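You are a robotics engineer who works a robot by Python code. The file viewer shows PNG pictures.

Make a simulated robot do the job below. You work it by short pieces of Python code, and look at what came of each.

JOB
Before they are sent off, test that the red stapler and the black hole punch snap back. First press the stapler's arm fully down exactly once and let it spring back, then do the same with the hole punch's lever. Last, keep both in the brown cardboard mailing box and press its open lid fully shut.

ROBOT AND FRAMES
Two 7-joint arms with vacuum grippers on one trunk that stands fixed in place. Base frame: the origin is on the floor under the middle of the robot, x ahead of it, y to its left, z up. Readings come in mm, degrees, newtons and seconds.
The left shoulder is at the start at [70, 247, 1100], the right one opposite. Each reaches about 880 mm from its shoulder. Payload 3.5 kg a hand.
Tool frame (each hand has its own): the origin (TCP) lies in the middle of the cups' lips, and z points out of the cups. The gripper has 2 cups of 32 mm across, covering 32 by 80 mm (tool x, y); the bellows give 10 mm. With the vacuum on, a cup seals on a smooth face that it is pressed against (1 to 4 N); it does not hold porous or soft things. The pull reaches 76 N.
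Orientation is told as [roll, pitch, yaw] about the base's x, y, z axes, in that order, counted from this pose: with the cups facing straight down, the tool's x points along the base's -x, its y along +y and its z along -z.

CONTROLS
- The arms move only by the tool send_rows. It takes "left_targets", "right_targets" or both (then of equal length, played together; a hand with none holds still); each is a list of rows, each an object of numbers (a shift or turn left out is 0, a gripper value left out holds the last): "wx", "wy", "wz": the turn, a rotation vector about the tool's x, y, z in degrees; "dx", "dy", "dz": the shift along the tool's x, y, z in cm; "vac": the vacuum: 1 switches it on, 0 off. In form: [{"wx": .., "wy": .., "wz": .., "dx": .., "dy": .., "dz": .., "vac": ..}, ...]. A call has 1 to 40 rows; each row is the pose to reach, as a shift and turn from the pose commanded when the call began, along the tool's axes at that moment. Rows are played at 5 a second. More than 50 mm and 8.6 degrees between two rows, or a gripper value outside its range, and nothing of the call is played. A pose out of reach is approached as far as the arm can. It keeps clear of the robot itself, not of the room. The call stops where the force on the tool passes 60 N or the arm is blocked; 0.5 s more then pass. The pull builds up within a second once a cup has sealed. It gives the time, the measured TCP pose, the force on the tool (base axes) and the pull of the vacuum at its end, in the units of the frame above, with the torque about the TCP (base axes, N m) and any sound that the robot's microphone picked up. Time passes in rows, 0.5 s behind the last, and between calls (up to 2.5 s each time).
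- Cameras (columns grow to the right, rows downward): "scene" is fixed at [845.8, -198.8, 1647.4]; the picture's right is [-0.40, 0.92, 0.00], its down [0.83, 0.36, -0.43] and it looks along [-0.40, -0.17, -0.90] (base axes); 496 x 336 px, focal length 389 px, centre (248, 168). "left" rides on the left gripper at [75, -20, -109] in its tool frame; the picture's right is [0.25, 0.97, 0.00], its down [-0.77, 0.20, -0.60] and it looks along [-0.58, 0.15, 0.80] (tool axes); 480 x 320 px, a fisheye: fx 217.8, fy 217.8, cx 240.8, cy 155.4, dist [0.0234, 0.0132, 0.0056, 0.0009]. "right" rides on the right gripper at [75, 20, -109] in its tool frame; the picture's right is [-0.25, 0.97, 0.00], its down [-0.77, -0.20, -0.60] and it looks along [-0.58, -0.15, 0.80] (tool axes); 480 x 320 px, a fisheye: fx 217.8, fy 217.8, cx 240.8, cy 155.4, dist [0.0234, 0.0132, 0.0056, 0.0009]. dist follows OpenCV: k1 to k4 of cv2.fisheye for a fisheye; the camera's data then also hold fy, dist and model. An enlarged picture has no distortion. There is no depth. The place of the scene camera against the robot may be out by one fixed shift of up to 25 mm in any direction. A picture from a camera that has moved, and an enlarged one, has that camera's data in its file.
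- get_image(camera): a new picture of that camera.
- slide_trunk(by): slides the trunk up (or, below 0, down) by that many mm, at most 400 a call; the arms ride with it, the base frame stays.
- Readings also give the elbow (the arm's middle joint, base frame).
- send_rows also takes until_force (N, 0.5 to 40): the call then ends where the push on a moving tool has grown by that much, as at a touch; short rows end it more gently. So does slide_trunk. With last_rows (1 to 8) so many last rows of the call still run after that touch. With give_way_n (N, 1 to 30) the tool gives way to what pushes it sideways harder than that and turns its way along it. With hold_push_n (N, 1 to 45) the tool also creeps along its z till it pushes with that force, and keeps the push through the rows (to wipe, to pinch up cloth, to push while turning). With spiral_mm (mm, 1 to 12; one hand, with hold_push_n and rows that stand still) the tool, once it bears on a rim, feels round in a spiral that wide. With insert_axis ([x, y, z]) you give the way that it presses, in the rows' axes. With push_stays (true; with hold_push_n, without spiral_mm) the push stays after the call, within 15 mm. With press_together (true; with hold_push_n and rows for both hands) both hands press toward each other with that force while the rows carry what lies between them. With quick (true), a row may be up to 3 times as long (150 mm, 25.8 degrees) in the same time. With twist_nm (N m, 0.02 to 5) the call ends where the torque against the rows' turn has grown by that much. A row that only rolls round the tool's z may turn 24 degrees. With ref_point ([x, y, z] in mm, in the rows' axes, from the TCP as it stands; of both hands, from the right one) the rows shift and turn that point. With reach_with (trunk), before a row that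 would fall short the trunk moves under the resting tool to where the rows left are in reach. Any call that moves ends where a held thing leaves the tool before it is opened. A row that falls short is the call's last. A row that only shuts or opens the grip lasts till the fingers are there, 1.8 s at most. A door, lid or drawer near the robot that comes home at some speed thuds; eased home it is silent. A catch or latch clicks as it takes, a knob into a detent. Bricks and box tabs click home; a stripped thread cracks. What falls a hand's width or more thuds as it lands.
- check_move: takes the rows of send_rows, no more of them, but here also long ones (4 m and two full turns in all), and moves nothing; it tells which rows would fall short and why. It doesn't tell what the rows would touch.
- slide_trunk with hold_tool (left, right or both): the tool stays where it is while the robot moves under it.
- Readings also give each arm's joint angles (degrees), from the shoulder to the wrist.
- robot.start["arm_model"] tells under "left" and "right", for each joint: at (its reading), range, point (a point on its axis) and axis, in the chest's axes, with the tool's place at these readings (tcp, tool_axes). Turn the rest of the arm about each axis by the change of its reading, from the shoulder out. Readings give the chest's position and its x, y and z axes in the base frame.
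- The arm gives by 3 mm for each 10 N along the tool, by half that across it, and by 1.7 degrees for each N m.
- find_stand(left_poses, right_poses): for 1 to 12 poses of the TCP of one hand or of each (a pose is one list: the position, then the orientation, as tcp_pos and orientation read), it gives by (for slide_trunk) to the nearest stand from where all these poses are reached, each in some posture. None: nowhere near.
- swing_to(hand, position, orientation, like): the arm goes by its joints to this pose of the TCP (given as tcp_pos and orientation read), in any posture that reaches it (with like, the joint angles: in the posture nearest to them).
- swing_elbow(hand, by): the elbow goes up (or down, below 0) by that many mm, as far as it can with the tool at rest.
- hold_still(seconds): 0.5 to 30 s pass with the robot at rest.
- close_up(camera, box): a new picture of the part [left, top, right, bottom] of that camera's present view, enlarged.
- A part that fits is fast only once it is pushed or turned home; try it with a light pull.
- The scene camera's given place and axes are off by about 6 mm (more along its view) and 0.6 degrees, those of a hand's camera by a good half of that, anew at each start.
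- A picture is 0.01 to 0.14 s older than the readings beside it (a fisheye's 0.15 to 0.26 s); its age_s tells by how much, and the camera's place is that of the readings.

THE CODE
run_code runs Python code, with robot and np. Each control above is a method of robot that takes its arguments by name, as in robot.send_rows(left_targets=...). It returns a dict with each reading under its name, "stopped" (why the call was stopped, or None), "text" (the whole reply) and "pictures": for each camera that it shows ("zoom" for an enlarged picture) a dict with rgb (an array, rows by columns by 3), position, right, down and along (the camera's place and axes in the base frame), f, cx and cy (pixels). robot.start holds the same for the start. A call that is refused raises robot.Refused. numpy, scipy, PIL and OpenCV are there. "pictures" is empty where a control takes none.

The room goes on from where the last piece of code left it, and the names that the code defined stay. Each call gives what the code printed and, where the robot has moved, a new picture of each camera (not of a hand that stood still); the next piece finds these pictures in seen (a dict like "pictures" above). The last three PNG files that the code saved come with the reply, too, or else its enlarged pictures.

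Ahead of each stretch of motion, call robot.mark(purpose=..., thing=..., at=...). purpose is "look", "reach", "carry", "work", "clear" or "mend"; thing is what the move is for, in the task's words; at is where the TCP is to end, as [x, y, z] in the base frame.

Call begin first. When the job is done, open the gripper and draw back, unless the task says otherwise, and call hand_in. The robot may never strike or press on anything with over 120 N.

Request:
begin()

```text
The code runs in /workdir/runs/start0.
clock: 0.0
left_tcp_pos: [527.6, -48.2, 1127.3]
left_orientation: [-0.1, 0.0, 0.1]
left_ft_force: [0.1, 0.5, -0.7]
left_ft_torque: [0.02, -0.02, -0.01]
left_pull: 0.0
left_joint angles: [145.7, -14.5, 45.9, 68.5, 51.1, -70.4, -3.6]
left_elbow: [278.1, 136.0, 1368.9]
right_tcp_pos: [362.7, -487.0, 1095.3]
right_orientation: [-0.1, 0.0, 0.0]
right_ft_force: [-0.5, -0.1, 0.5]
right_ft_torque: [0.03, -0.03, -0.01]
right_pull: 0.1
right_joint angles: [161.8, -4.1, -56.2, 114.9, -30.5, -54.1, -29.0]
right_elbow: [197.0, -245.7, 1437.4]
trunk travel left (down, up): [-596.0, 244.0]
chest position: [0.0, -0.6, 1101.5]
chest axes: [[1.0, -0.0002, -0.0001], [0.0002, 1.0, 0.0002], [0.0001, -0.0002, 1.0]]
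at 0 s; pictures: scene, right, left
```

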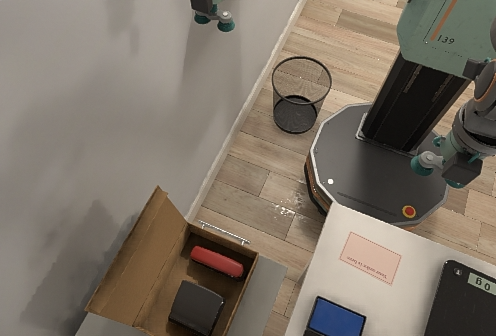

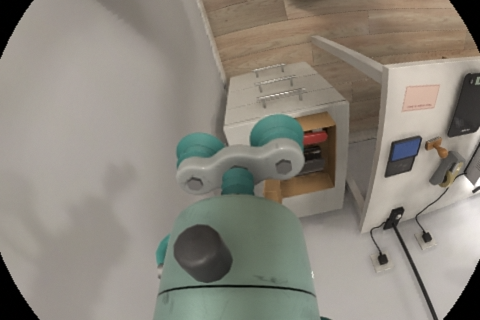

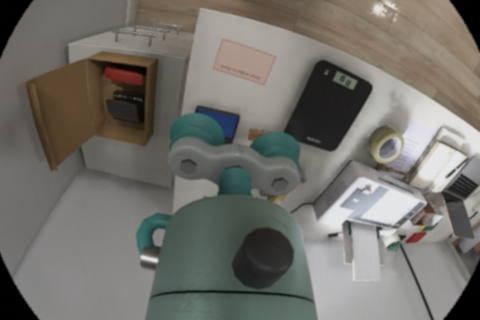

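```python
import pickle, cv2
from PIL import Image
print(robot.start.keys())
print(robot.start['text'])
print(robot.start['arm_model'])
for k,v in robot.start['pictures'].items():
    print(k,{a:b for a,b in v.items() if a!='rgb'})
z1=robot.close_up(camera='scene',box=[70,170,310,336])
z2=robot.close_up(camera='left',box=[10,30,190,180])
z3=robot.close_up(camera='right',box=[240,90,370,220])
for z in (z1,z2,z3):
    print(z['text'])
    for k,v in z['pictures'].items():
        print(k,v['rgb'].shape,{a:b for a,b in v.items() if a!='rgb'})
```

```text
dict_keys(['stopped', 'text', 'clock', 'left_tcp_pos', 'left_orientation', 'left_ft_force', 'left_ft_torque', 'left_pull', 'left_joint angles', 'left_elbow', 'right_tcp_pos', 'right_orientation', 'right_ft_force', 'right_ft_torque', 'right_pull', 'right_joint angles', 'right_elbow', 'trunk travel left (down, up)', 'chest position', 'chest axes', 'pictures', 'arm_model'])
clock: 0.0
left_tcp_pos: [527.6, -48.2, 1127.3]
left_orientation: [-0.1, 0.0, 0.1]
left_ft_force: [0.1, 0.5, -0.7]
left_ft_torque: [0.02, -0.02, -0.01]
left_pull: 0.0
left_joint angles: [145.7, -14.5, 45.9, 68.5, 51.1, -70.4, -3.6]
left_elbow: [278.1, 136.0, 1368.9]
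right_tcp_pos: [362.7, -487.0, 1095.3]
right_orientation: [-0.1, 0.0, 0.0]
right_ft_force: [-0.5, -0.1, 0.5]
right_ft_torque: [0.03, -0.03, -0.01]
right_pull: 0.1
right_joint angles: [161.8, -4.1, -56.2, 114.9, -30.5, -54.1, -29.0]
right_elbow: [197.0, -245.7, 1437.4]
trunk travel left (down, up): [-596.0, 244.0]
chest position: [0.0, -0.6, 1101.5]
chest axes: [[1.0, -0.0002, -0.0001], [0.0002, 1.0, 0.0002], [0.0001, -0.0002, 1.0]]
{'left': {'at': [145.66, -14.54, 45.94, 68.52, 51.1, -70.39, -3.64], 'range': [[-66.0, 170.0], [-23.0, 147.0], [-147.0, 147.0], [2.0, 144.0], [-84.0, 84.0], [-115.0, 115.0], [-172.0, 172.0]], 'point': [[69.9, 174.4, 0.1], [69.9, 246.9, 0.0], [128.4, 220.0, 85.7], [279.6, 135.6, 268.8], [453.8, -53.0, 244.1], [526.8, -48.4, 218.0], [526.8, -48.4, 163.0]], 'axis': [[0.0, -1.0, 0.0002], [-0.8258, 0.0001, 0.564], [-0.5459, 0.2509, -0.7994], [0.6919, 0.6731, -0.2612], [0.3349, 0.0213, 0.942], [0.0633, -0.998, 0.0001], [0.0, 0.0001, 1.0]], 'slides': [False, False, False, False, False, False, False], 'tcp': [526.8, -48.4, 28.0], 'tool_axes': [[-1.0, 0.0002, 0.0], [0.0002, 1.0, -0.0001], [0.0, -0.0001, -1.0]]}, 'right': {'at': [161.8, -4.08, -56.21, 114.87, -30.49, -54.1, -28.96], 'range': [[-66.0, 170.0], [-23.0, 147.0], [-147.0, 147.0], [2.0, 144.0], [-84.0, 84.0], [-115.0, 115.0], [-172.0, 172.0]], 'point': [[69.9, -174.0, 0.1], [69.9, -246.5, 0.1], [103.2, -238.9, 101.7], [198.1, -246.8, 335.0], [307.5, -455.9, 230.9], [362.6, -486.4, 185.3], [362.6, -486.4, 130.3]], 'axis': [[0.0, -1.0, 0.0002], [0.95, -0.0001, -0.3123], [0.3115, 0.0713, 0.9476], [0.7772, 0.5547, -0.2972], [-0.5126, 0.2839, -0.8103], [-0.4845, -0.8748, -0.0001], [0.0005, -0.0002, -1.0]], 'slides': [False, False, False, False, False, False, False], 'tcp': [362.7, -486.4, -4.7], 'tool_axes':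 [[-1.0, 0.0004, -0.0005], [0.0004, 1.0, -0.0002], [0.0005, -0.0002, -1.0]]}}
scene {'position': array([ 845.8, -198.8, 1647.4]), 'right': array([-0.3955,  0.9185,  0.    ]), 'down': array([ 0.8292,  0.3571, -0.43  ]), 'along': array([-0.395 , -0.1701, -0.9028]), 'f': 388.9, 'cx': 248.0, 'cy': 168.0, 'age_s': 0.055}
right {'position': array([ 288.1, -465.3, 1204.3]), 'right': array([2.544e-01, 9.671e-01, 8.000e-04]), 'down': array([ 0.7705, -0.2031,  0.6043]), 'along': array([ 0.5846, -0.1531, -0.7968]), 'f': 217.8, 'cx': 240.8, 'cy': 155.4, 'fy': 217.8, 'dist': array([0.0234, 0.0132, 0.0056, 0.0009]), 'model': 'fisheye', 'age_s': 0.196}
left {'position': array([ 452.4,  -69.7, 1235.7]), 'right': array([-2.530e-01,  9.675e-01,  3.000e-04]), 'down': array([0.7708, 0.2014, 0.6044]), 'along': array([ 0.5847,  0.1532, -0.7967]), 'f': 217.8, 'cx': 240.8, 'cy': 155.4, 'fy': 217.8, 'dist': array([0.0234, 0.0132, 0.0056, 0.0009]), 'model': 'fisheye', 'age_s': 0.157}
2.02 times; it has an f, cx and cy of its own
zoom (336, 496, 3) {'position': array([ 845.8, -198.8, 1647.4]), 'right': array([-0.3955,  0.9185,  0.    ]), 'down': array([ 0.8292,  0.3571, -0.43  ]), 'along': array([-0.395 , -0.1701, -0.9028]), 'f': 787.2, 'cx': 365.4, 'cy': -4.0, 'age_s': 0.055}
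0.95 times; it has an f, cx and cy of its own
zoom (480, 480, 3) {'position': array([ 452.4,  -69.7, 1235.7]), 'right': array([-2.530e-01,  9.675e-01,  3.000e-04]), 'down': array([0.7708, 0.2014, 0.6044]), 'along': array([ 0.5847,  0.1532, -0.7967]), 'f': 207.2, 'cx': 444.1, 'cy': 444.1, 'age_s': 0.157}
3.19 times; it has an f, cx and cy of its own
zoom (480, 480, 3) {'position': array([ 288.1, -465.3, 1204.3]), 'right': array([2.544e-01, 9.671e-01, 8.000e-04]), 'down': array([ 0.7705, -0.2031,  0.6043]), 'along': array([ 0.5846, -0.1531, -0.7968]), 'f': 694.4, 'cx': 2.6, 'cy': 241.4, 'age_s': 0.196}
at 0 s; pictures: 002_zoom.png, 003_zoom.png, 004_zoom.png
```

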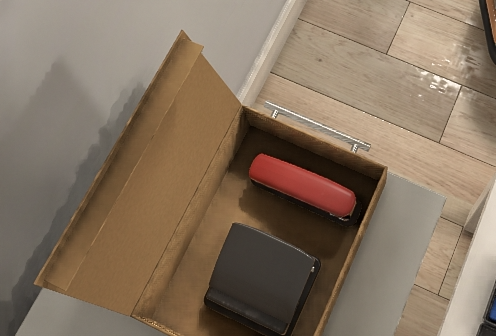

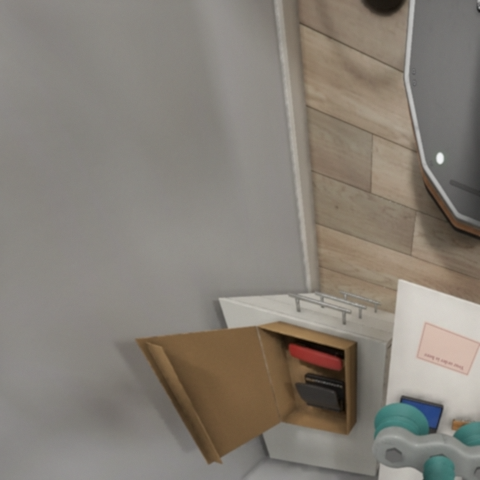

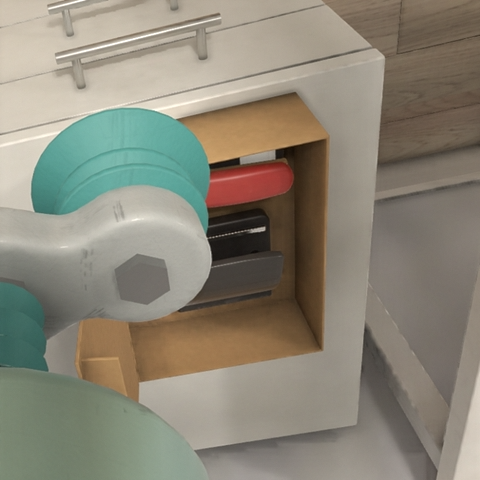

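```python
def zoom(cam,box,name=None,up=2):
    z=robot.close_up(camera=cam,box=box)
    p=z['pictures']['zoom']
    if name:
        im=Image.fromarray(p['rgb']); im=im.resize((im.width*up,im.height*up),Image.LANCZOS); im.save(name)
    print(cam,box,p['rgb'].shape,{a:b for a,b in p.items() if a!='rgb'})
    return p
zs1=zoom('scene',[160,220,280,301],'zs1.png')
zs2=zoom('scene',[140,255,260,336],'zs2.png')
zl1=zoom('left',[80,45,170,150],'zl1.png')
```

```text
scene [160, 220, 280, 301] (336, 496, 3) {'position': array([ 845.8, -198.8, 1647.4]), 'right': array([-0.3955,  0.9185,  0.    ]), 'down': array([ 0.8292,  0.3571, -0.43  ]), 'along': array([-0.395 , -0.1701, -0.9028]), 'f': 1607.6, 'cx': 363.7, 'cy': -214.3, 'age_s': 0.055}
scene [140, 255, 260, 336] (336, 496, 3) {'position': array([ 845.8, -198.8, 1647.4]), 'right': array([-0.3955,  0.9185,  0.    ]), 'down': array([ 0.8292,  0.3571, -0.43  ]), 'along': array([-0.395 , -0.1701, -0.9028]), 'f': 1607.6, 'cx': 446.4, 'cy': -358.4, 'age_s': 0.055}
left [80, 45, 170, 150] (480, 480, 3) {'position': array([ 452.4,  -69.7, 1235.7]), 'right': array([-2.530e-01,  9.675e-01,  3.000e-04]), 'down': array([0.7708, 0.2014, 0.6044]), 'along': array([ 0.5847,  0.1532, -0.7967]), 'f': 742.1, 'cx': 727.9, 'cy': 498.8, 'age_s': 0.157}
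at 0 s; pictures: zs1.png, zs2.png, zl1.png
```

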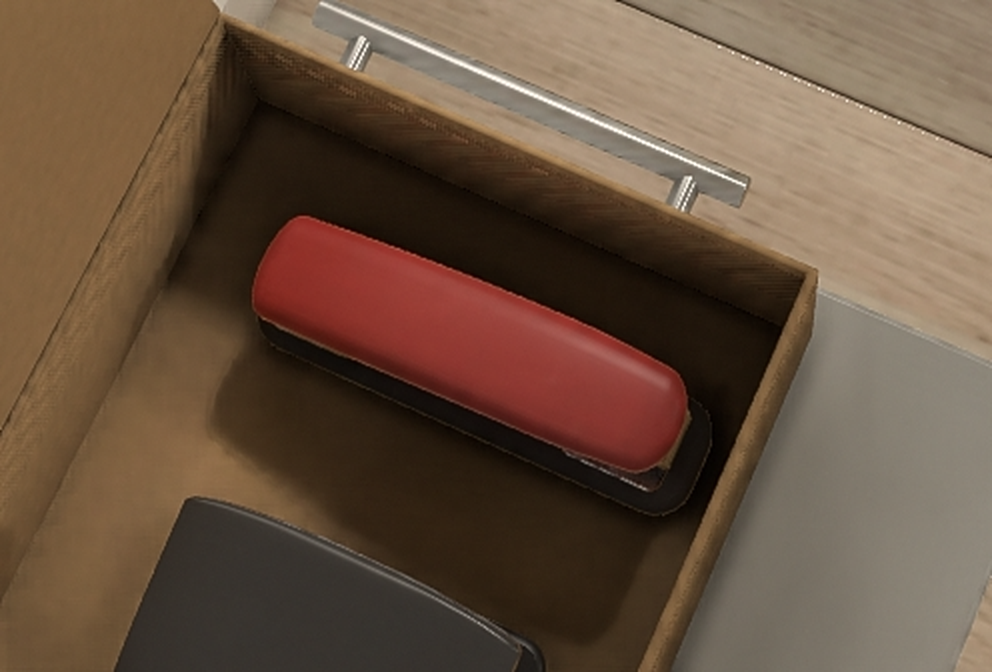

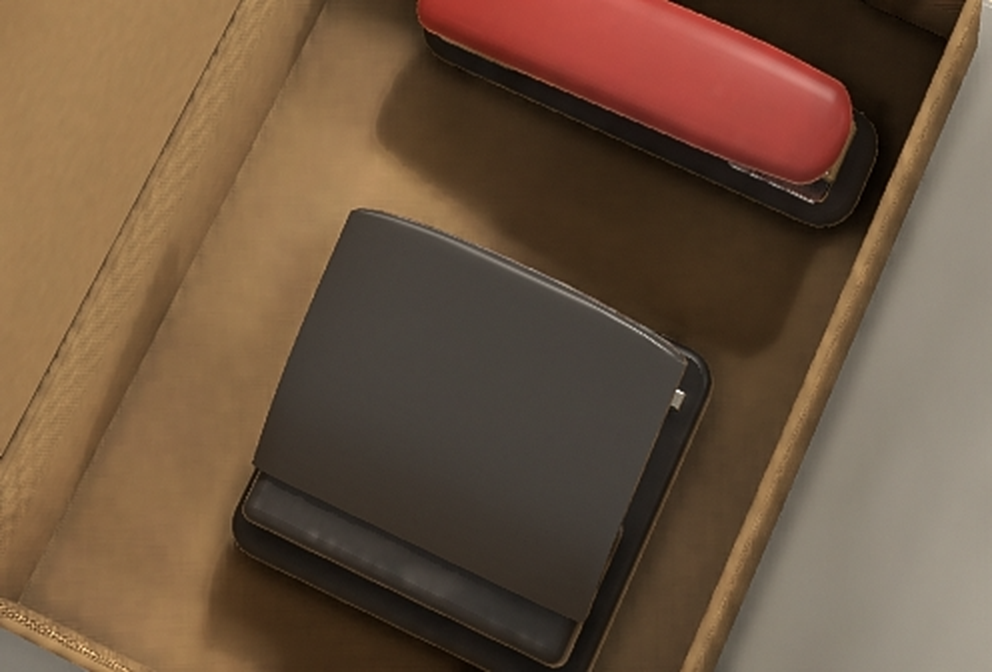

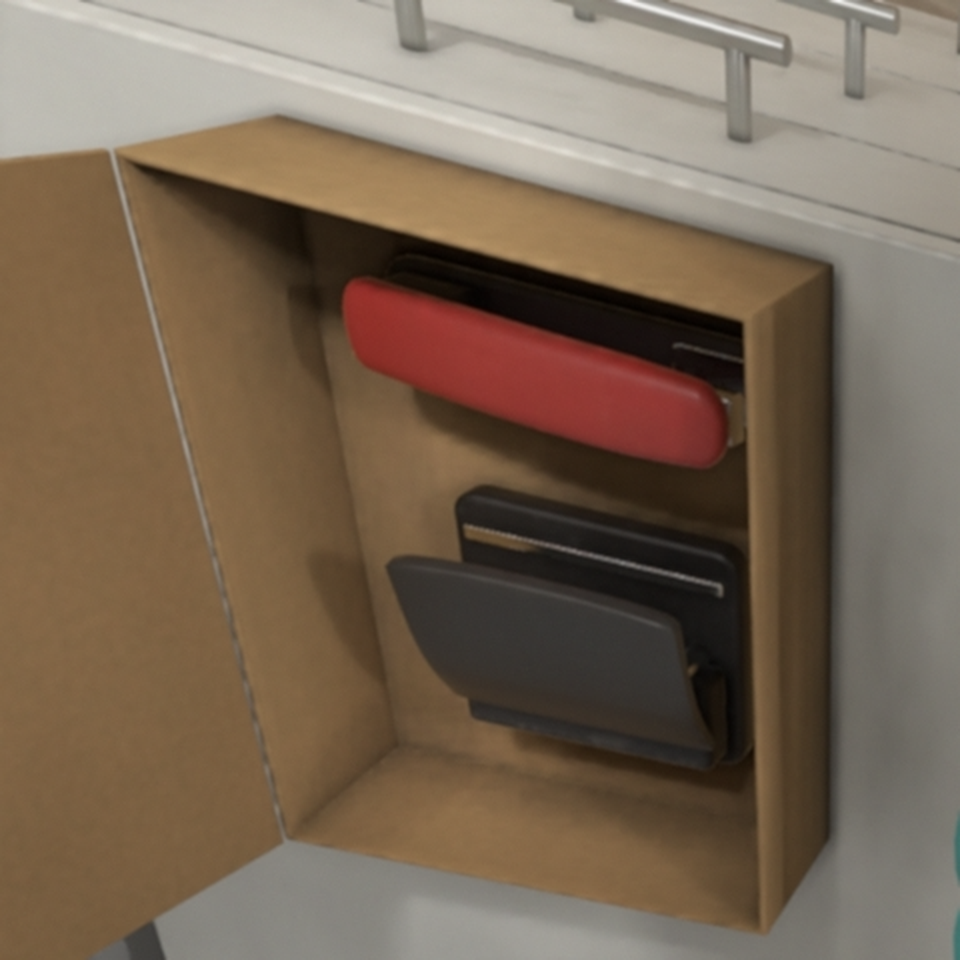

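```python
zs3=zoom('scene',[70,175,270,336],'zs3.png')
zl2=zoom('left',[20,55,110,175],'zl2.png')
zr1=zoom('right',[255,105,345,210],'zr1.png')
```

```text
scene [70, 175, 270, 336] (336, 496, 3) {'position': array([ 845.8, -198.8, 1647.4]), 'right': array([-0.3955,  0.9185,  0.    ]), 'down': array([ 0.8292,  0.3571, -0.43  ]), 'along': array([-0.395 , -0.1701, -0.9028]), 'f': 811.7, 'cx': 410.8, 'cy': -14.6, 'age_s': 0.055}
left [20, 55, 110, 175] (480, 480, 3) {'position': array([ 452.4,  -69.7, 1235.7]), 'right': array([-2.530e-01,  9.675e-01,  3.000e-04]), 'down': array([0.7708, 0.2014, 0.6044]), 'along': array([ 0.5847,  0.1532, -0.7967]), 'f': 510.4, 'cx': 825.9, 'cy': 394.1, 'age_s': 0.157}
right [255, 105, 345, 210] (480, 480, 3) {'position': array([ 288.1, -465.3, 1204.3]), 'right': array([2.544e-01, 9.671e-01, 8.000e-04]), 'down': array([ 0.7705, -0.2031,  0.6043]), 'along': array([ 0.5846, -0.1531, -0.7968]), 'f': 906.9, 'cx': -28.1, 'cy': 230.0, 'age_s': 0.196}
at 0 s; pictures: zs3.png, zl2.png, zr1.png
```

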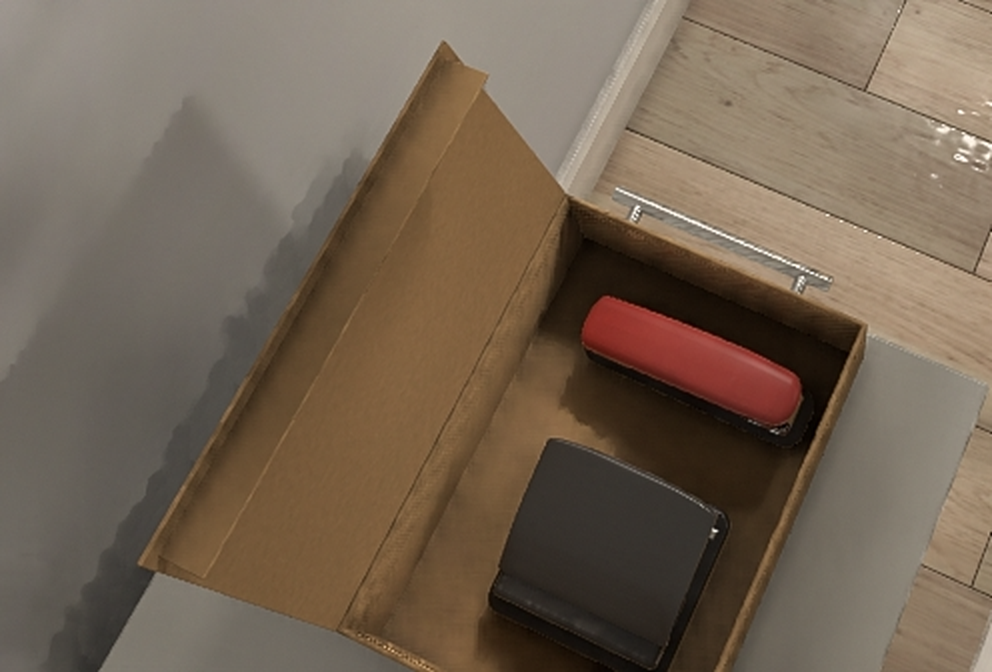

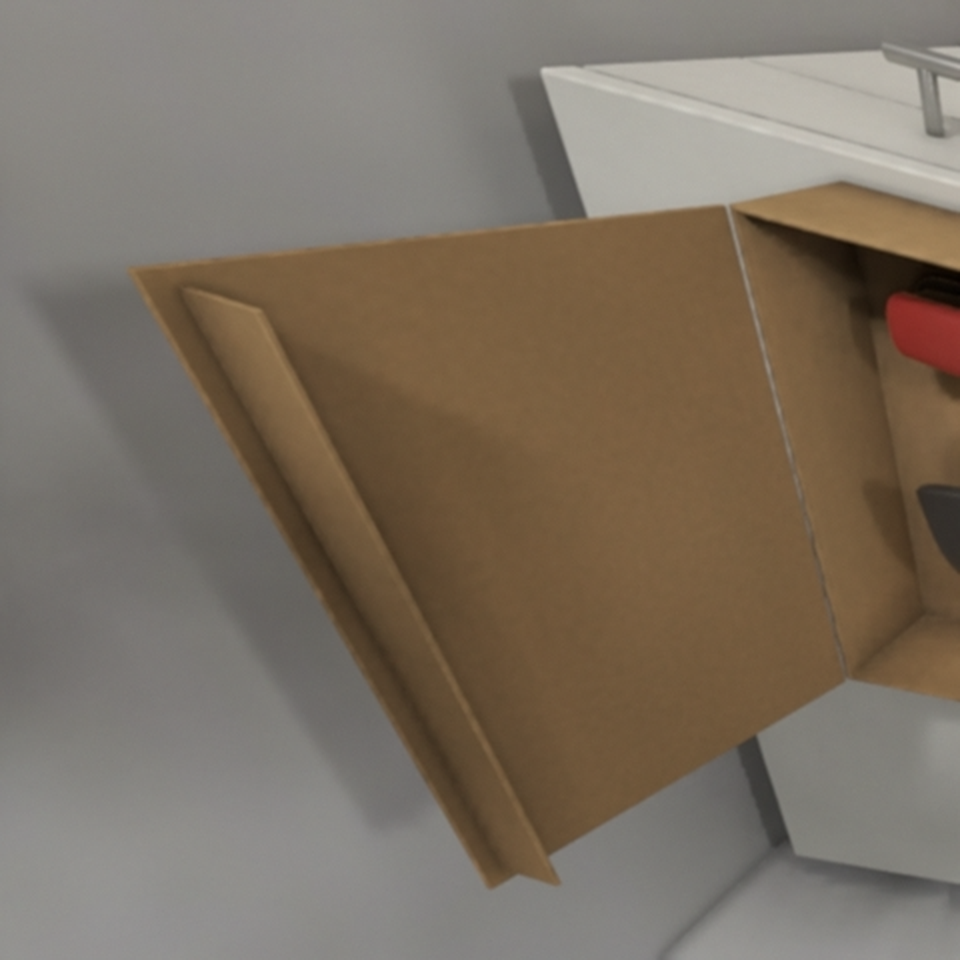

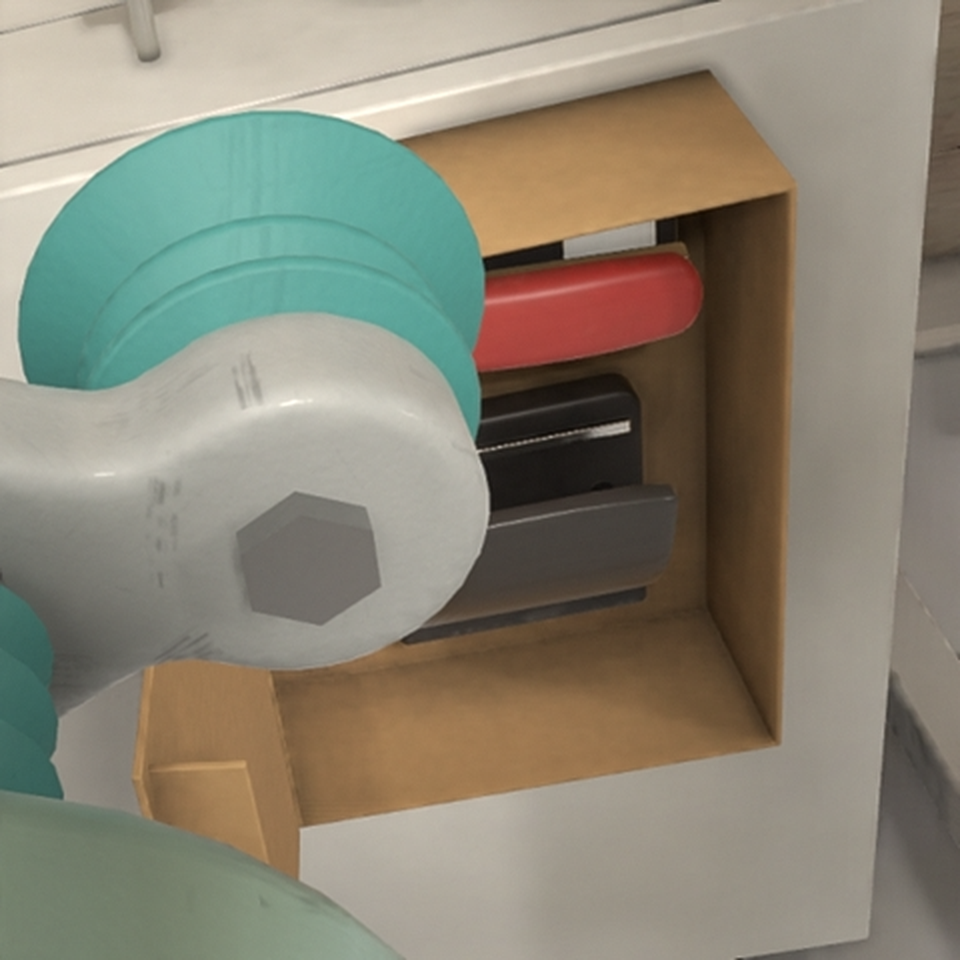

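```python
np.set_printoptions(precision=1,suppress=True)
def ray(p,u,v,up=2):
    u=u/up; v=v/up
    d=p['along']+p['right']*(u-p['cx'])/p['f']+p['down']*(v-p['cy'])/p['f']
    return np.array(p['position'],float),d/np.linalg.norm(d)
def tri(*rs):
    A=np.zeros((3,3));b=np.zeros(3)
    for o,d in rs:
        M=np.eye(3)-np.outer(d,d);A+=M;b+=M@o
    x=np.linalg.solve(A,b)
    return x,[round(float(np.linalg.norm(np.cross(x-o,d))),1) for o,d in rs]
def atz(r,z):
    o,d=r; return o+d*(z-o[2])/d[2]
def proj(p,X,up=2):
    d=np.array(X,float)-p['position']
    return np.array([p['cx']+p['f']*(d@p['right'])/(d@p['along']),p['cy']+p['f']*(d@p['down'])/(d@p['along'])])*up
pts={
 'rim near-left (x-,y+)':[(zs1,817,270),(zl1,752,320),(zr1,795,186)],
 'bottom near-left':[(zl1,832,265),(zr1,709,71)],
 'rim far-left':[(zl1,766,934),(zr1,780,744)],
 'rim near hinge':[(zs1,222,14),(zl1,117,150)],
 'rim far hinge':[(zs3,342,630),(zl1,288,839),(zr1,300,826)],
 'lid tip near':[(zs3,444,41),(zl2,130,269)],
 'lid tip far':[(zs3,139,564),(zl2,490,888)],
 'flap near':[(zs3,487,74),(zl2,262,310),(zr1,247,763)],
 'flap far':[(zs3,207,577),(zl2,560,884)],
 'cab corner near-left':[(zs3,986,385),(zr1,938,0)],
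 'lever corner left':[(zs2,686,360),(zl1,680,622),(zr1,672,487)],
 'lever corner right':[(zs2,352,211),(zl1,390,562)],
 'guide end':[(zs2,680,399),(zl1,721,589),(zr1,629,427)],
 'stapler nose':[(zs1,675,430),(zl1,724,430),(zr1,702,290)],
 'stapler tail':[(zs1,266,262),(zl1,346,320)],
 'inner bottom far hinge':[(zl1,397,746),(zs2,20,610)],
}
for k,v in pts.items():
    rs=[ray(*a) for a in v]
    print(k,*tri(*rs))
    if len(rs)==3:
        print('    pairs',tri(rs[0],rs[1]),tri(rs[0],rs[2]),tri(rs[1],rs[2]))
```

```text
rim near-left (x-,y+) [ 630.  -269.1  689.3] [6.1, 3.3, 3.7]
    pairs (array([ 629.6, -265.1,  700.7]), [3.1, 3.1]) (array([ 629.7, -267.4,  685.3]), [4.5, 4.5]) (array([ 631.7, -272.4,  687. ]), [1.1, 1.1])
bottom near-left [ 630.2 -272.4  604.8] [1.1, 1.1]
rim far-left [ 897.7 -272.7  686. ] [1.5, 1.5]
rim near hinge [ 628.9 -462.   697. ] [1.3, 1.3]
rim far hinge [ 897.6 -467.3  686. ] [3.9, 3.4, 2.1]
    pairs (array([ 896.3, -464.4,  691.7]), [2.9, 2.9]) (array([ 898.8, -466.6,  681.8]), [2.1, 2.1]) (array([ 896.8, -469.1,  686.9]), [2.0, 2.0])
lid tip near [ 628.  -499.2  895.1] [0.4, 0.4]
lid tip far [ 898.3 -504.7  888.8] [1.2, 1.2]
flap near [ 633.8 -475.4  887. ] [1.7, 1.8, 1.7]
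    pairs (array([ 633.9, -472.5,  890.3]), [0.4, 0.4]) (array([ 632.7, -475.6,  886.5]), [1.3, 1.3]) (array([ 636. , -477.2,  885.1]), [0.8, 0.8])
flap far [ 891.1 -475.6  885.9] [1.6, 1.6]
cab corner near-left [ 618.9 -189.6  605.5] [6.0, 6.0]
lever corner left [ 760.6 -305.8  672.5] [5.0, 2.9, 2.6]
    pairs (array([ 759.4, -303.1,  679.2]), [3.2, 3.2]) (array([ 761.2, -304.4,  669. ]), [3.4, 3.4]) (array([ 761.1, -308.6,  672.1]), [0.9, 0.9])
lever corner right [ 760.6 -409.2  681.3] [2.3, 2.3]
guide end [ 767.  -308.   625.1] [5.2, 3.2, 2.4]
    pairs (array([ 765.9, -305.4,  631.7]), [3.6, 3.6]) (array([ 768. , -306.3,  621.3]), [3.4, 3.4]) (array([ 766.8, -310.7,  625.6]), [0.8, 0.8])
stapler nose [ 683.7 -290.7  660.2] [4.9, 3.2, 2.2]
    pairs (array([ 683.1, -288.2,  667.1]), [3.4, 3.4]) (array([ 684.3, -289. ,  656.3]), [3.1, 3.1]) (array([ 683.4, -293.4,  660.8]), [0.9, 0.9])
stapler tail [ 683.6 -427.   651.7] [3.3, 3.3]
inner bottom far hinge [ 896.3 -464.   608.6] [4.0, 4.0]
at 0 s; pictures: none, as the robot has not moved
```

```python
from scipy.optimize import least_squares
from scipy.spatial.transform import Rotation as Rot
def camname(p):
    P=p['position']
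    return 'scene' if P[2]>1600 else ('left' if abs(P[1]+69.7)<3 else 'right')
def cray(p,u,v,corr,up=2):
    o,d=ray(p,u,v,up); c=corr[camname(p)]
    return o+c[:3], Rot.from_rotvec(np.radians(c[3:])).apply(d)
def unpack(x): return {'scene':x[0:6],'left':x[6:12],'right':x[12:18]}
def res(x):
    corr=unpack(x); r=[]
    for k,v in pts.items():
        rs=[cray(*a,corr) for a in v]
        X,_=tri(*rs)
        w=0.3 if ('stapler' in k or 'inner' in k) else 1
        for o,d in rs: r+=list(np.cross(X-o,d)*w/0.8)
    r+=list(x[0:3]/15)+list(x[3:6]/0.4)+list(x[6:9]/2)+list(x[9:12]/0.25)+list(x[12:15]/2)+list(x[15:18]/0.25)
    return np.array(r)
s=least_squares(res,np.zeros(18)); corr=unpack(s.x)
np.set_printoptions(precision=2)
print(corr)
np.set_printoptions(precision=1)
for k,v in pts.items():
    print(k,*tri(*[cray(*a,corr) for a in v]))
print('cab near right',atz(cray(zl2,543,70,corr),605),'far right',atz(cray(zl2,796,853,corr),605))
print('cab far left',atz(cray(zr1,869,938,corr),605))
S=robot.start['pictures']['scene']
print('skirting',atz(cray(S,200,203,corr,1),0),atz(cray(S,304,5,corr,1),0))
print('desk corner',atz(cray(S,332,203,corr,1),740))
zs4=zoom('scene',[380,60,496,200],'zs4.png')
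zs5=zoom('scene',[170,0,260,60],'zs5.png')
```

```text
{'scene': array([ -0.22,  -2.72, -16.89,  -0.36,  -0.07,   0.07]), 'left': array([ 0.43,  0.13, -0.28,  0.16,  0.05,  0.03]), 'right': array([-0.43, -0.08,  0.58,  0.03, -0.09, -0.01])}
rim near-left (x-,y+) [ 632.6 -271.2  686. ] [0.1, 0.3, 0.2]
bottom near-left [ 631.3 -271.1  603.3] [0.2, 0.2]
rim far-left [ 899.3 -271.5  685. ] [0.2, 0.2]
rim near hinge [ 631.7 -468.8  685.4] [0.1, 0.1]
rim far hinge [ 898.5 -468.2  685.3] [0.4, 0.6, 0.5]
lid tip near [ 631.1 -503.7  888.5] [0.1, 0.1]
lid tip far [ 899.2 -505.7  886.3] [0.1, 0.1]
flap near [ 637.1 -477.   883.9] [0.2, 0.3, 0.2]
flap far [ 892.1 -476.9  883.3] [0.0, 0.0]
cab corner near-left [ 621.3 -194.6  607.3] [0.7, 0.7]
lever corner left [ 762.5 -307.7  670.8] [0.4, 0.4, 0.3]
lever corner right [ 763.7 -414.3  672.7] [0.2, 0.2]
guide end [ 768.9 -309.9  623.3] [0.5, 0.6, 0.5]
stapler nose [ 686.1 -292.7  657.4] [1.2, 0.8, 1.2]
stapler tail [ 686.7 -433.3  640.2] [1.2, 1.2]
inner bottom far hinge [ 898.7 -468.1  601.9] [0.9, 0.9]
cab near right [ 615.8 -602.5  605. ] far right [1153.1 -601.9  605. ]
cab far left [1154.4 -194.6  605. ]
skirting [ 377.1 -648.1    0. ] [-956.8 -637.1   -0. ]
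desk corner [ 463.  -150.4  740. ]
scene [380, 60, 496, 200] (336, 496, 3) {'position': array([ 845.8, -198.8, 1647.4]), 'right': array([-0.4,  0.9,  0. ]), 'down': array([ 0.8,  0.4, -0.4]), 'along': array([-0.4, -0.2, -0.9]), 'f': 933.4, 'cx': -99.2, 'cy': 259.2, 'age_s': 0.055}
scene [170, 0, 260, 60] (336, 496, 3) {'position': array([ 845.8, -198.8, 1647.4]), 'right': array([-0.4,  0.9,  0. ]), 'down': array([ 0.8,  0.4, -0.4]), 'along': array([-0.4, -0.2, -0.9]), 'f': 2143.4, 'cx': 429.9, 'cy': 925.9, 'age_s': 0.055}
at 0 s; pictures: zs4.png, zs5.png
```

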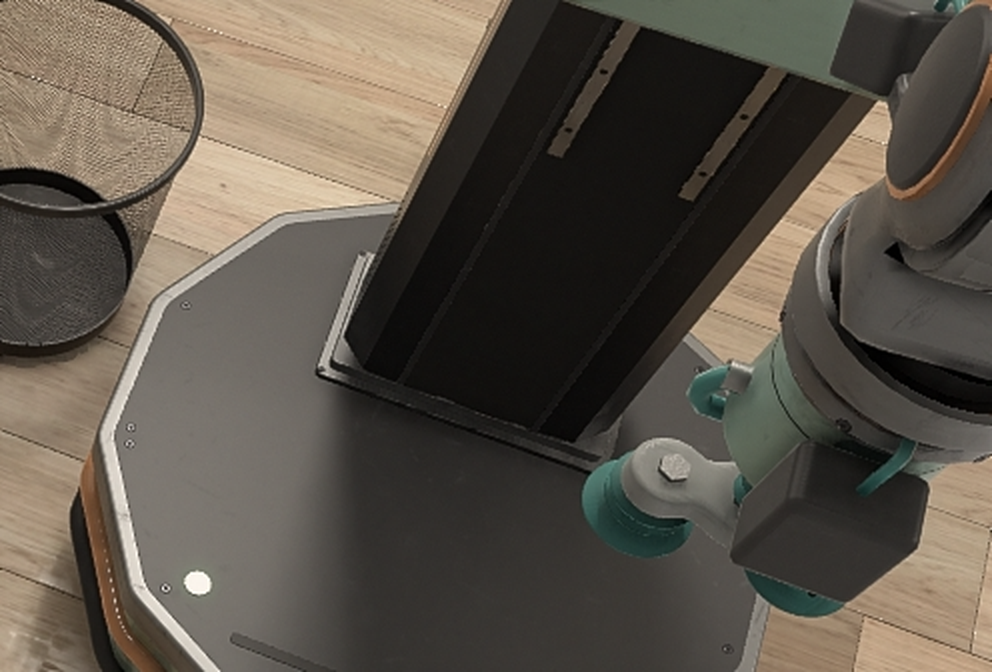

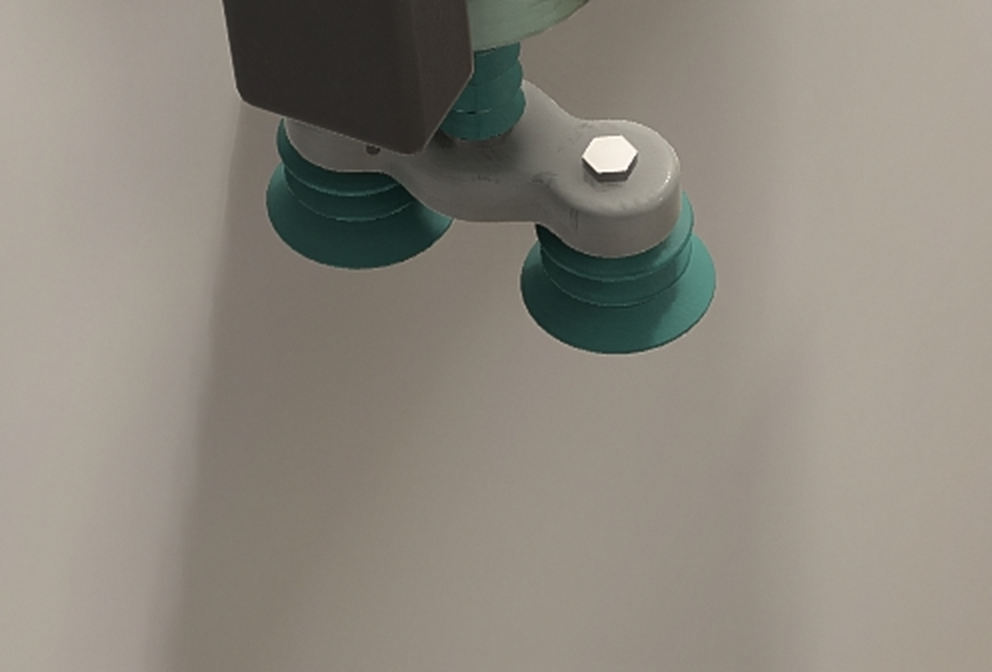

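```python
known=[((zs5,618,282),[362.7,-463.0,1095.3]),((zs5,361,203),[362.7,-511.0,1095.3]),((zs4,640,503),[527.6,-72.2,1127.3])]
for a,X in known:
    print(atz(cray(*a,corr),X[2]),X)
def res2(x):
    r=list(res(x)); c=unpack(x)
    for a,X in known:
        o,d=cray(*a,c); r+=list(np.cross(np.array(X)-o,d)/1.0)
    return np.array(r)
s=least_squares(res2,s.x); corr=unpack(s.x)
print({k:np.round(v,2).tolist() for k,v in corr.items()})
for k,v in pts.items():
    print(k,*tri(*[cray(*a,corr) for a in v]))
zl3=zoom('left',[100,58,150,98],'zl3.png')
zl4=zoom('left',[102,84,150,128],'zl4.png')
zr2=zoom('right',[292,124,336,178],'zr2.png')
```

```text
[ 359.9 -459.2 1095.3] [362.7, -463.0, 1095.3]
[ 360.6 -506.9 1095.3] [362.7, -511.0, 1095.3]
[ 522.5  -71.3 1127.3] [527.6, -72.2, 1127.3]
{'scene': [7.9, -5.05, -13.86, -0.33, 0.08, -0.0], 'left': [1.73, 0.02, -0.63, 0.11, -0.0, 0.06], 'right': [-0.31, -2.02, 0.7, -0.11, -0.1, -0.11]}
rim near-left (x-,y+) [ 636.2 -273.4  681.2] [0.1, 0.3, 0.3]
bottom near-left [ 634.8 -273.4  597.9] [0.2, 0.2]
rim far-left [ 905.6 -273.9  679.8] [0.1, 0.1]
rim near hinge [ 635.3 -472.7  680.9] [0.1, 0.1]
rim far hinge [ 904.4 -472.3  680.8] [0.5, 0.7, 0.5]
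lid tip near [ 634.8 -508.4  885.2] [0.3, 0.3]
lid tip far [ 905.4 -510.1  883.4] [0.1, 0.1]
flap near [ 640.9 -480.8  880.9] [0.5, 0.4, 0.5]
flap far [ 898.3 -481.2  880.3] [0.0, 0.0]
cab corner near-left [ 624.8 -196.2  601.8] [0.7, 0.7]
lever corner left [ 767.3 -310.3  665.8] [0.5, 0.4, 0.3]
lever corner right [ 768.5 -417.8  668. ] [0.3, 0.3]
guide end [ 773.7 -312.6  618. ] [0.5, 0.6, 0.5]
stapler nose [ 690.1 -295.2  652.4] [1.3, 0.8, 1.2]
stapler tail [ 690.7 -436.9  635.4] [1.2, 1.2]
inner bottom far hinge [ 904.2 -471.8  597.4] [0.7, 0.7]
left [100, 58, 150, 98] (480, 480, 3) {'position': array([ 452.4,  -69.7, 1235.7]), 'right': array([-0.3,  1. ,  0. ]), 'down': array([0.8, 0.2, 0.6]), 'along': array([ 0.6,  0.2, -0.8]), 'f': 1379.7, 'cx': 1101.5, 'cy': 817.8, 'age_s': 0.157}
left [102, 84, 150, 128] (480, 480, 3) {'position': array([ 452.4,  -69.7, 1235.7]), 'right': array([-0.3,  1. ,  0. ]), 'down': array([0.8, 0.2, 0.6]), 'along': array([ 0.6,  0.2, -0.8]), 'f': 1524.6, 'cx': 1154.6, 'cy': 638.5, 'age_s': 0.157}
right [292, 124, 336, 178] (480, 480, 3) {'position': array([ 288.1, -465.3, 1204.3]), 'right': array([0.3, 1. , 0. ]), 'down': array([ 0.8, -0.2,  0.6]), 'along': array([ 0.6, -0.2, -0.8]), 'f': 1790.6, 'cx': -392.9, 'cy': 278.6, 'age_s': 0.196}
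at 0 s; pictures: zl3.png, zl4.png, zr2.png
```

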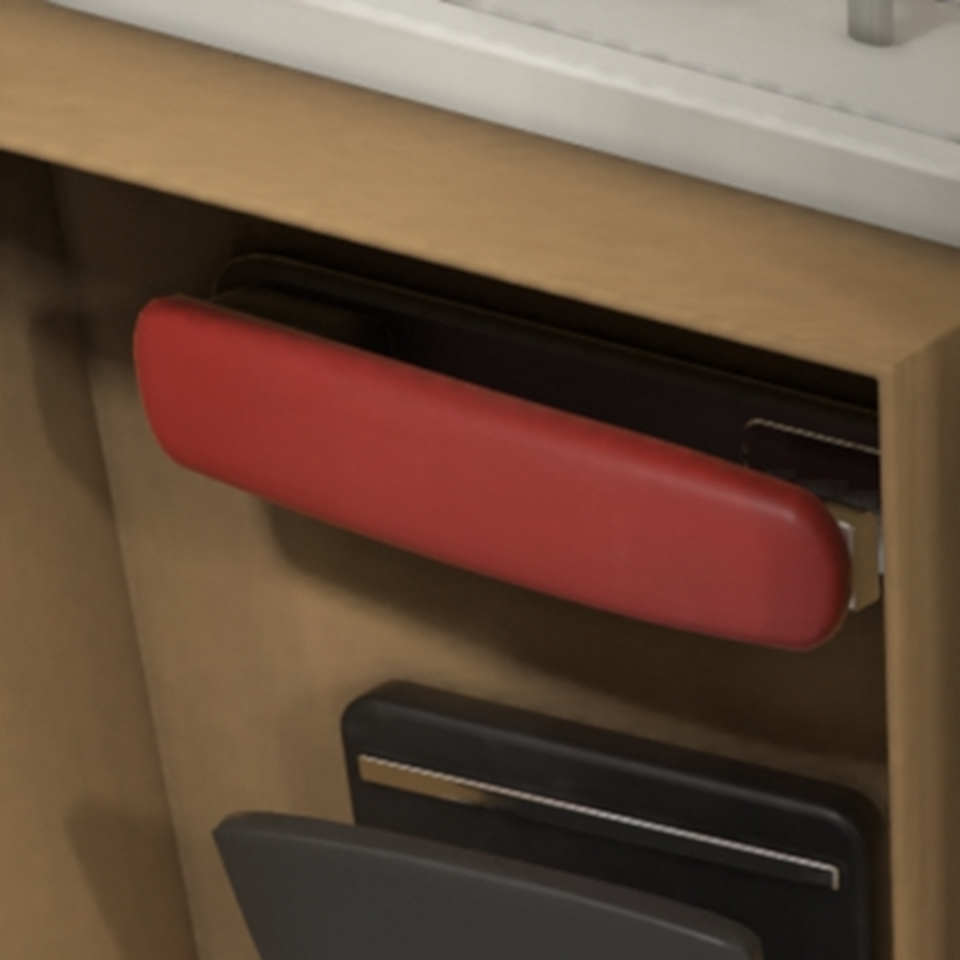

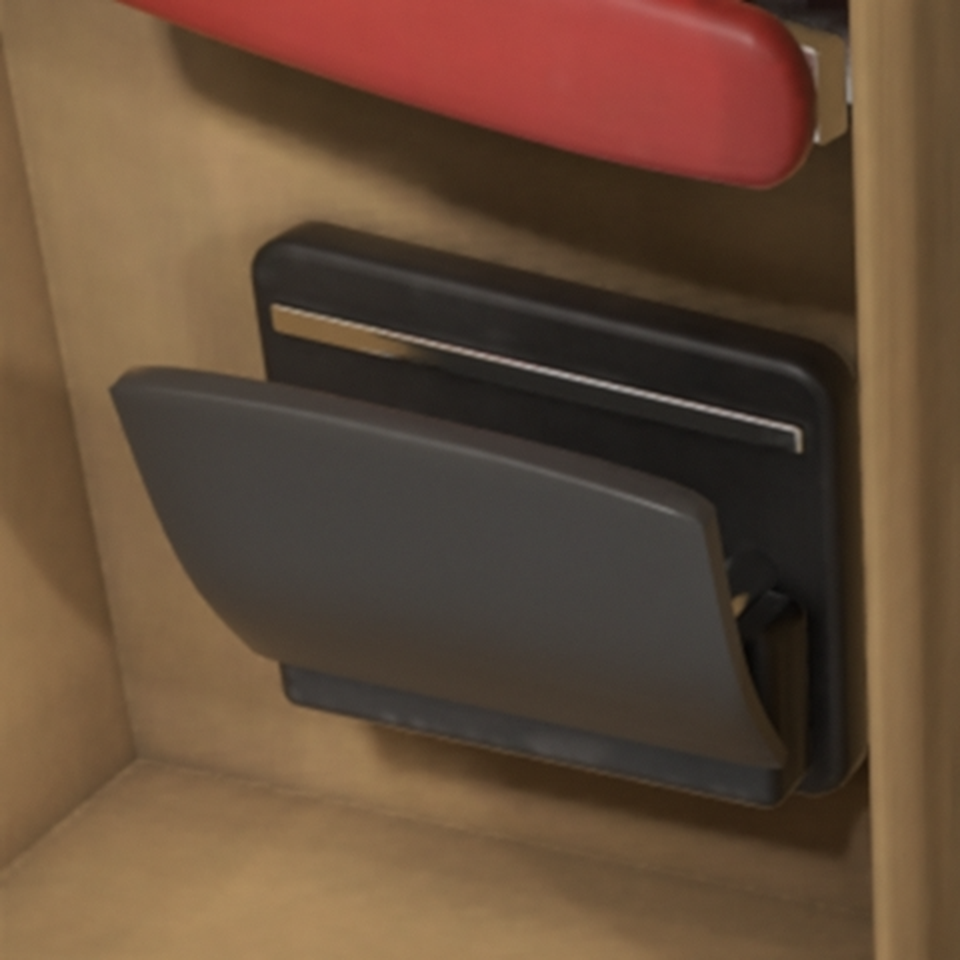

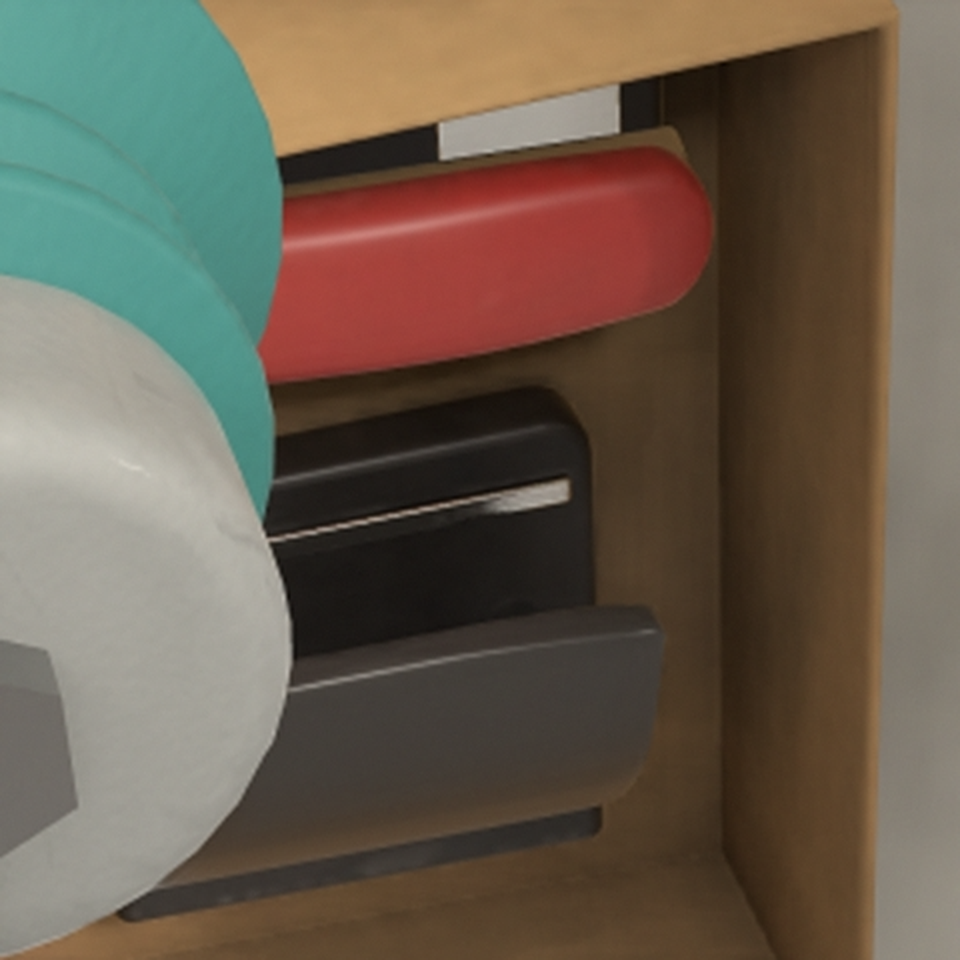

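```python
for k,v in {'lever rear-left':[(zs2,586,620),(zl4,783,768)],'housing rear-left':[(zs2,563,664),(zl4,775,804),(zr2,599,833)],
 'housing rear-right':[(zs2,246,516),(zl4,287,700),(zr2,122,918)],'base front-left':[(zs2,702,364),(zl4,826,384),(zr2,578,432)]}.items():
    print(k,*tri(*[cray(*a,corr) for a in v]))
R0=np.diag([-1.,1,-1])
def Rof(o): return Rot.from_euler('xyz',o,degrees=True).as_matrix()@R0
def oof(R): return Rot.from_matrix(R@R0.T).as_euler('xyz',degrees=True)
AM=robot.start['arm_model']
def fk(q,side='right',chest=(0,-0.6,1101.5)):
    m=AM[side]; R=np.eye(3); t=np.zeros(3); P=[]
    for i in range(7):
        a=np.array(m['axis'][i]); p=np.array(m['point'][i]); P.append(R@p+t+chest)
        Ri=Rot.from_rotvec(a/np.linalg.norm(a)*np.radians(q[i]-m['at'][i])).as_matrix()
        t=t+R@(p-Ri@p); R=R@Ri
    return R@np.array(m['tcp'])+t+chest, R@np.array(m['tool_axes']).T, np.array(P)
q0=np.array(AM['right']['at'])
for e in (2,10,20,30,40,50,60):
    q=q0.copy(); q[3]=e; P=fk(q)[2]; print(e,np.linalg.norm(P[5]-P[1]))
for name,poses in {
 'stap v':[[689,-330,700,0,0,0],[689,-330,620,0,0,0]],
 'punch v':[[778,-363,700,0,0,0],[778,-363,620,0,0,0]],
 'punch 8':[[778,-363,700,0,-8,0],[778,-363,620,0,-8,0]],
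 'punch 12':[[778,-363,700,0,-12,0],[778,-363,620,0,-12,0]],
 'punch 16':[[778,-363,700,0,-16,0],[778,-363,620,0,-16,0]],
 }.items():
    print(name,robot.find_stand(right_poses=poses)['text'])
```

```text
lever rear-left [ 840.8 -310.1  639.3] [0.0, 0.0]
housing rear-left [ 853.6 -312.9  635.1] [1.3, 1.0, 0.5]
housing rear-right [ 854.2 -414.2  634.1] [0.5, 0.8, 0.6]
base front-left [ 761.9 -309.5  614.4] [2.1, 1.4, 0.9]
2 682.417601836544
10 684.263259991754
20 681.910034049654
30 674.3975800998721
40 661.7841091592184
50 644.167466344668
60 621.6845575172096
stap v by: -200.0
punch v by: None
punch 8 by: None
punch 12 by: None
punch 16 by: None
at 0 s; pictures: scene
```

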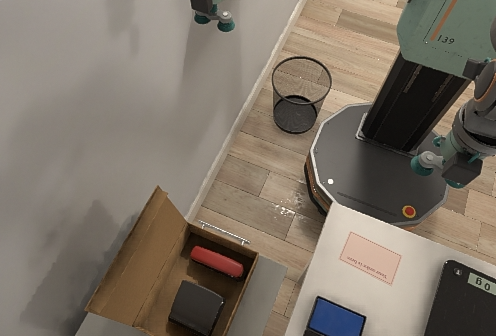

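```python
for pitch in (-16,-18,-20,-22,-25,-28,-32):
    out=[]
    for x in (770,778):
        out.append(robot.find_stand(right_poses=[[x,-363,680,0,pitch,0],[x,-363,620,0,pitch,0]])['text'])
    print(pitch,out)
for x in (700,710,720,730,740):
    print(x,robot.find_stand(right_poses=[[x,-363,640,0,0,0]])['text'])
```

```text
-16 ['by: None', 'by: None']
-18 ['by: -300.0', 'by: None']
-20 ['by: -200.0', 'by: -300.0']
-22 ['by: -200.0', 'by: -200.0']
-25 ['by: -300.0', 'by: -300.0']
-28 ['by: -300.0', 'by: -300.0']
-32 ['by: -300.0', 'by: -300.0']
700 by: -200.0
710 by: -200.0
720 by: None
730 by: None
740 by: None
at 0 s; pictures: scene
```

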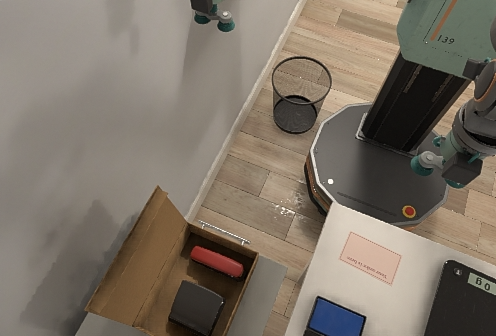

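```python
def cproj(p,X,up=2,name=None):
    c=corr[name or camname(p)]
    d=Rot.from_rotvec(np.radians(c[3:])).inv().apply(np.array(X,float)-p['position']-c[:3])
    return np.array([p['cx']+p['f']*(d@p['right'])/(d@p['along']),p['cy']+p['f']*(d@p['down'])/(d@p['along'])])*up
zs6=zoom('scene',[400,50,496,195],None)
im=cv2.resize(zs6['rgb'],None,fx=2,fy=2,interpolation=cv2.INTER_LANCZOS4)
for X,c in [([452.4,-69.7,1235.7],(255,0,0))]+[([527.6,-48.2,1127.3+h],(255,255,0)) for h in (0,50,100,135,190)]:
    u=cproj(zs6,X); print(X,u); cv2.circle(im,tuple(int(a) for a in u),4,c,-1)
Image.fromarray(im).save('a.png')
for c in ('left','right'):
    p=robot.get_image(camera=c)['pictures'][c]
    Image.fromarray(p['rgb']).resize((1200,800),Image.LANCZOS).save(c+'.png')
```

```text
scene [400, 50, 496, 195] (336, 496, 3) {'position': array([ 845.8, -198.8, 1647.4]), 'right': array([-0.4,  0.9,  0. ]), 'down': array([ 0.8,  0.4, -0.4]), 'along': array([-0.4, -0.2, -0.9]), 'f': 901.2, 'cx': -78.7, 'cy': 273.4, 'age_s': 0.055}
[452.4, -69.7, 1235.7] [877.9 136.1]
[527.6, -48.2, 1127.3] [728.4 560.7]
[527.6, -48.2, 1177.3] [805.4 485.8]
[527.6, -48.2, 1227.3] [897.1 396.6]
[527.6, -48.2, 1262.3] [972.6 323.1]
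[527.6, -48.2, 1317.3] [1116.2  183.5]
at 0 s; pictures: a.png, left.png, right.png
```

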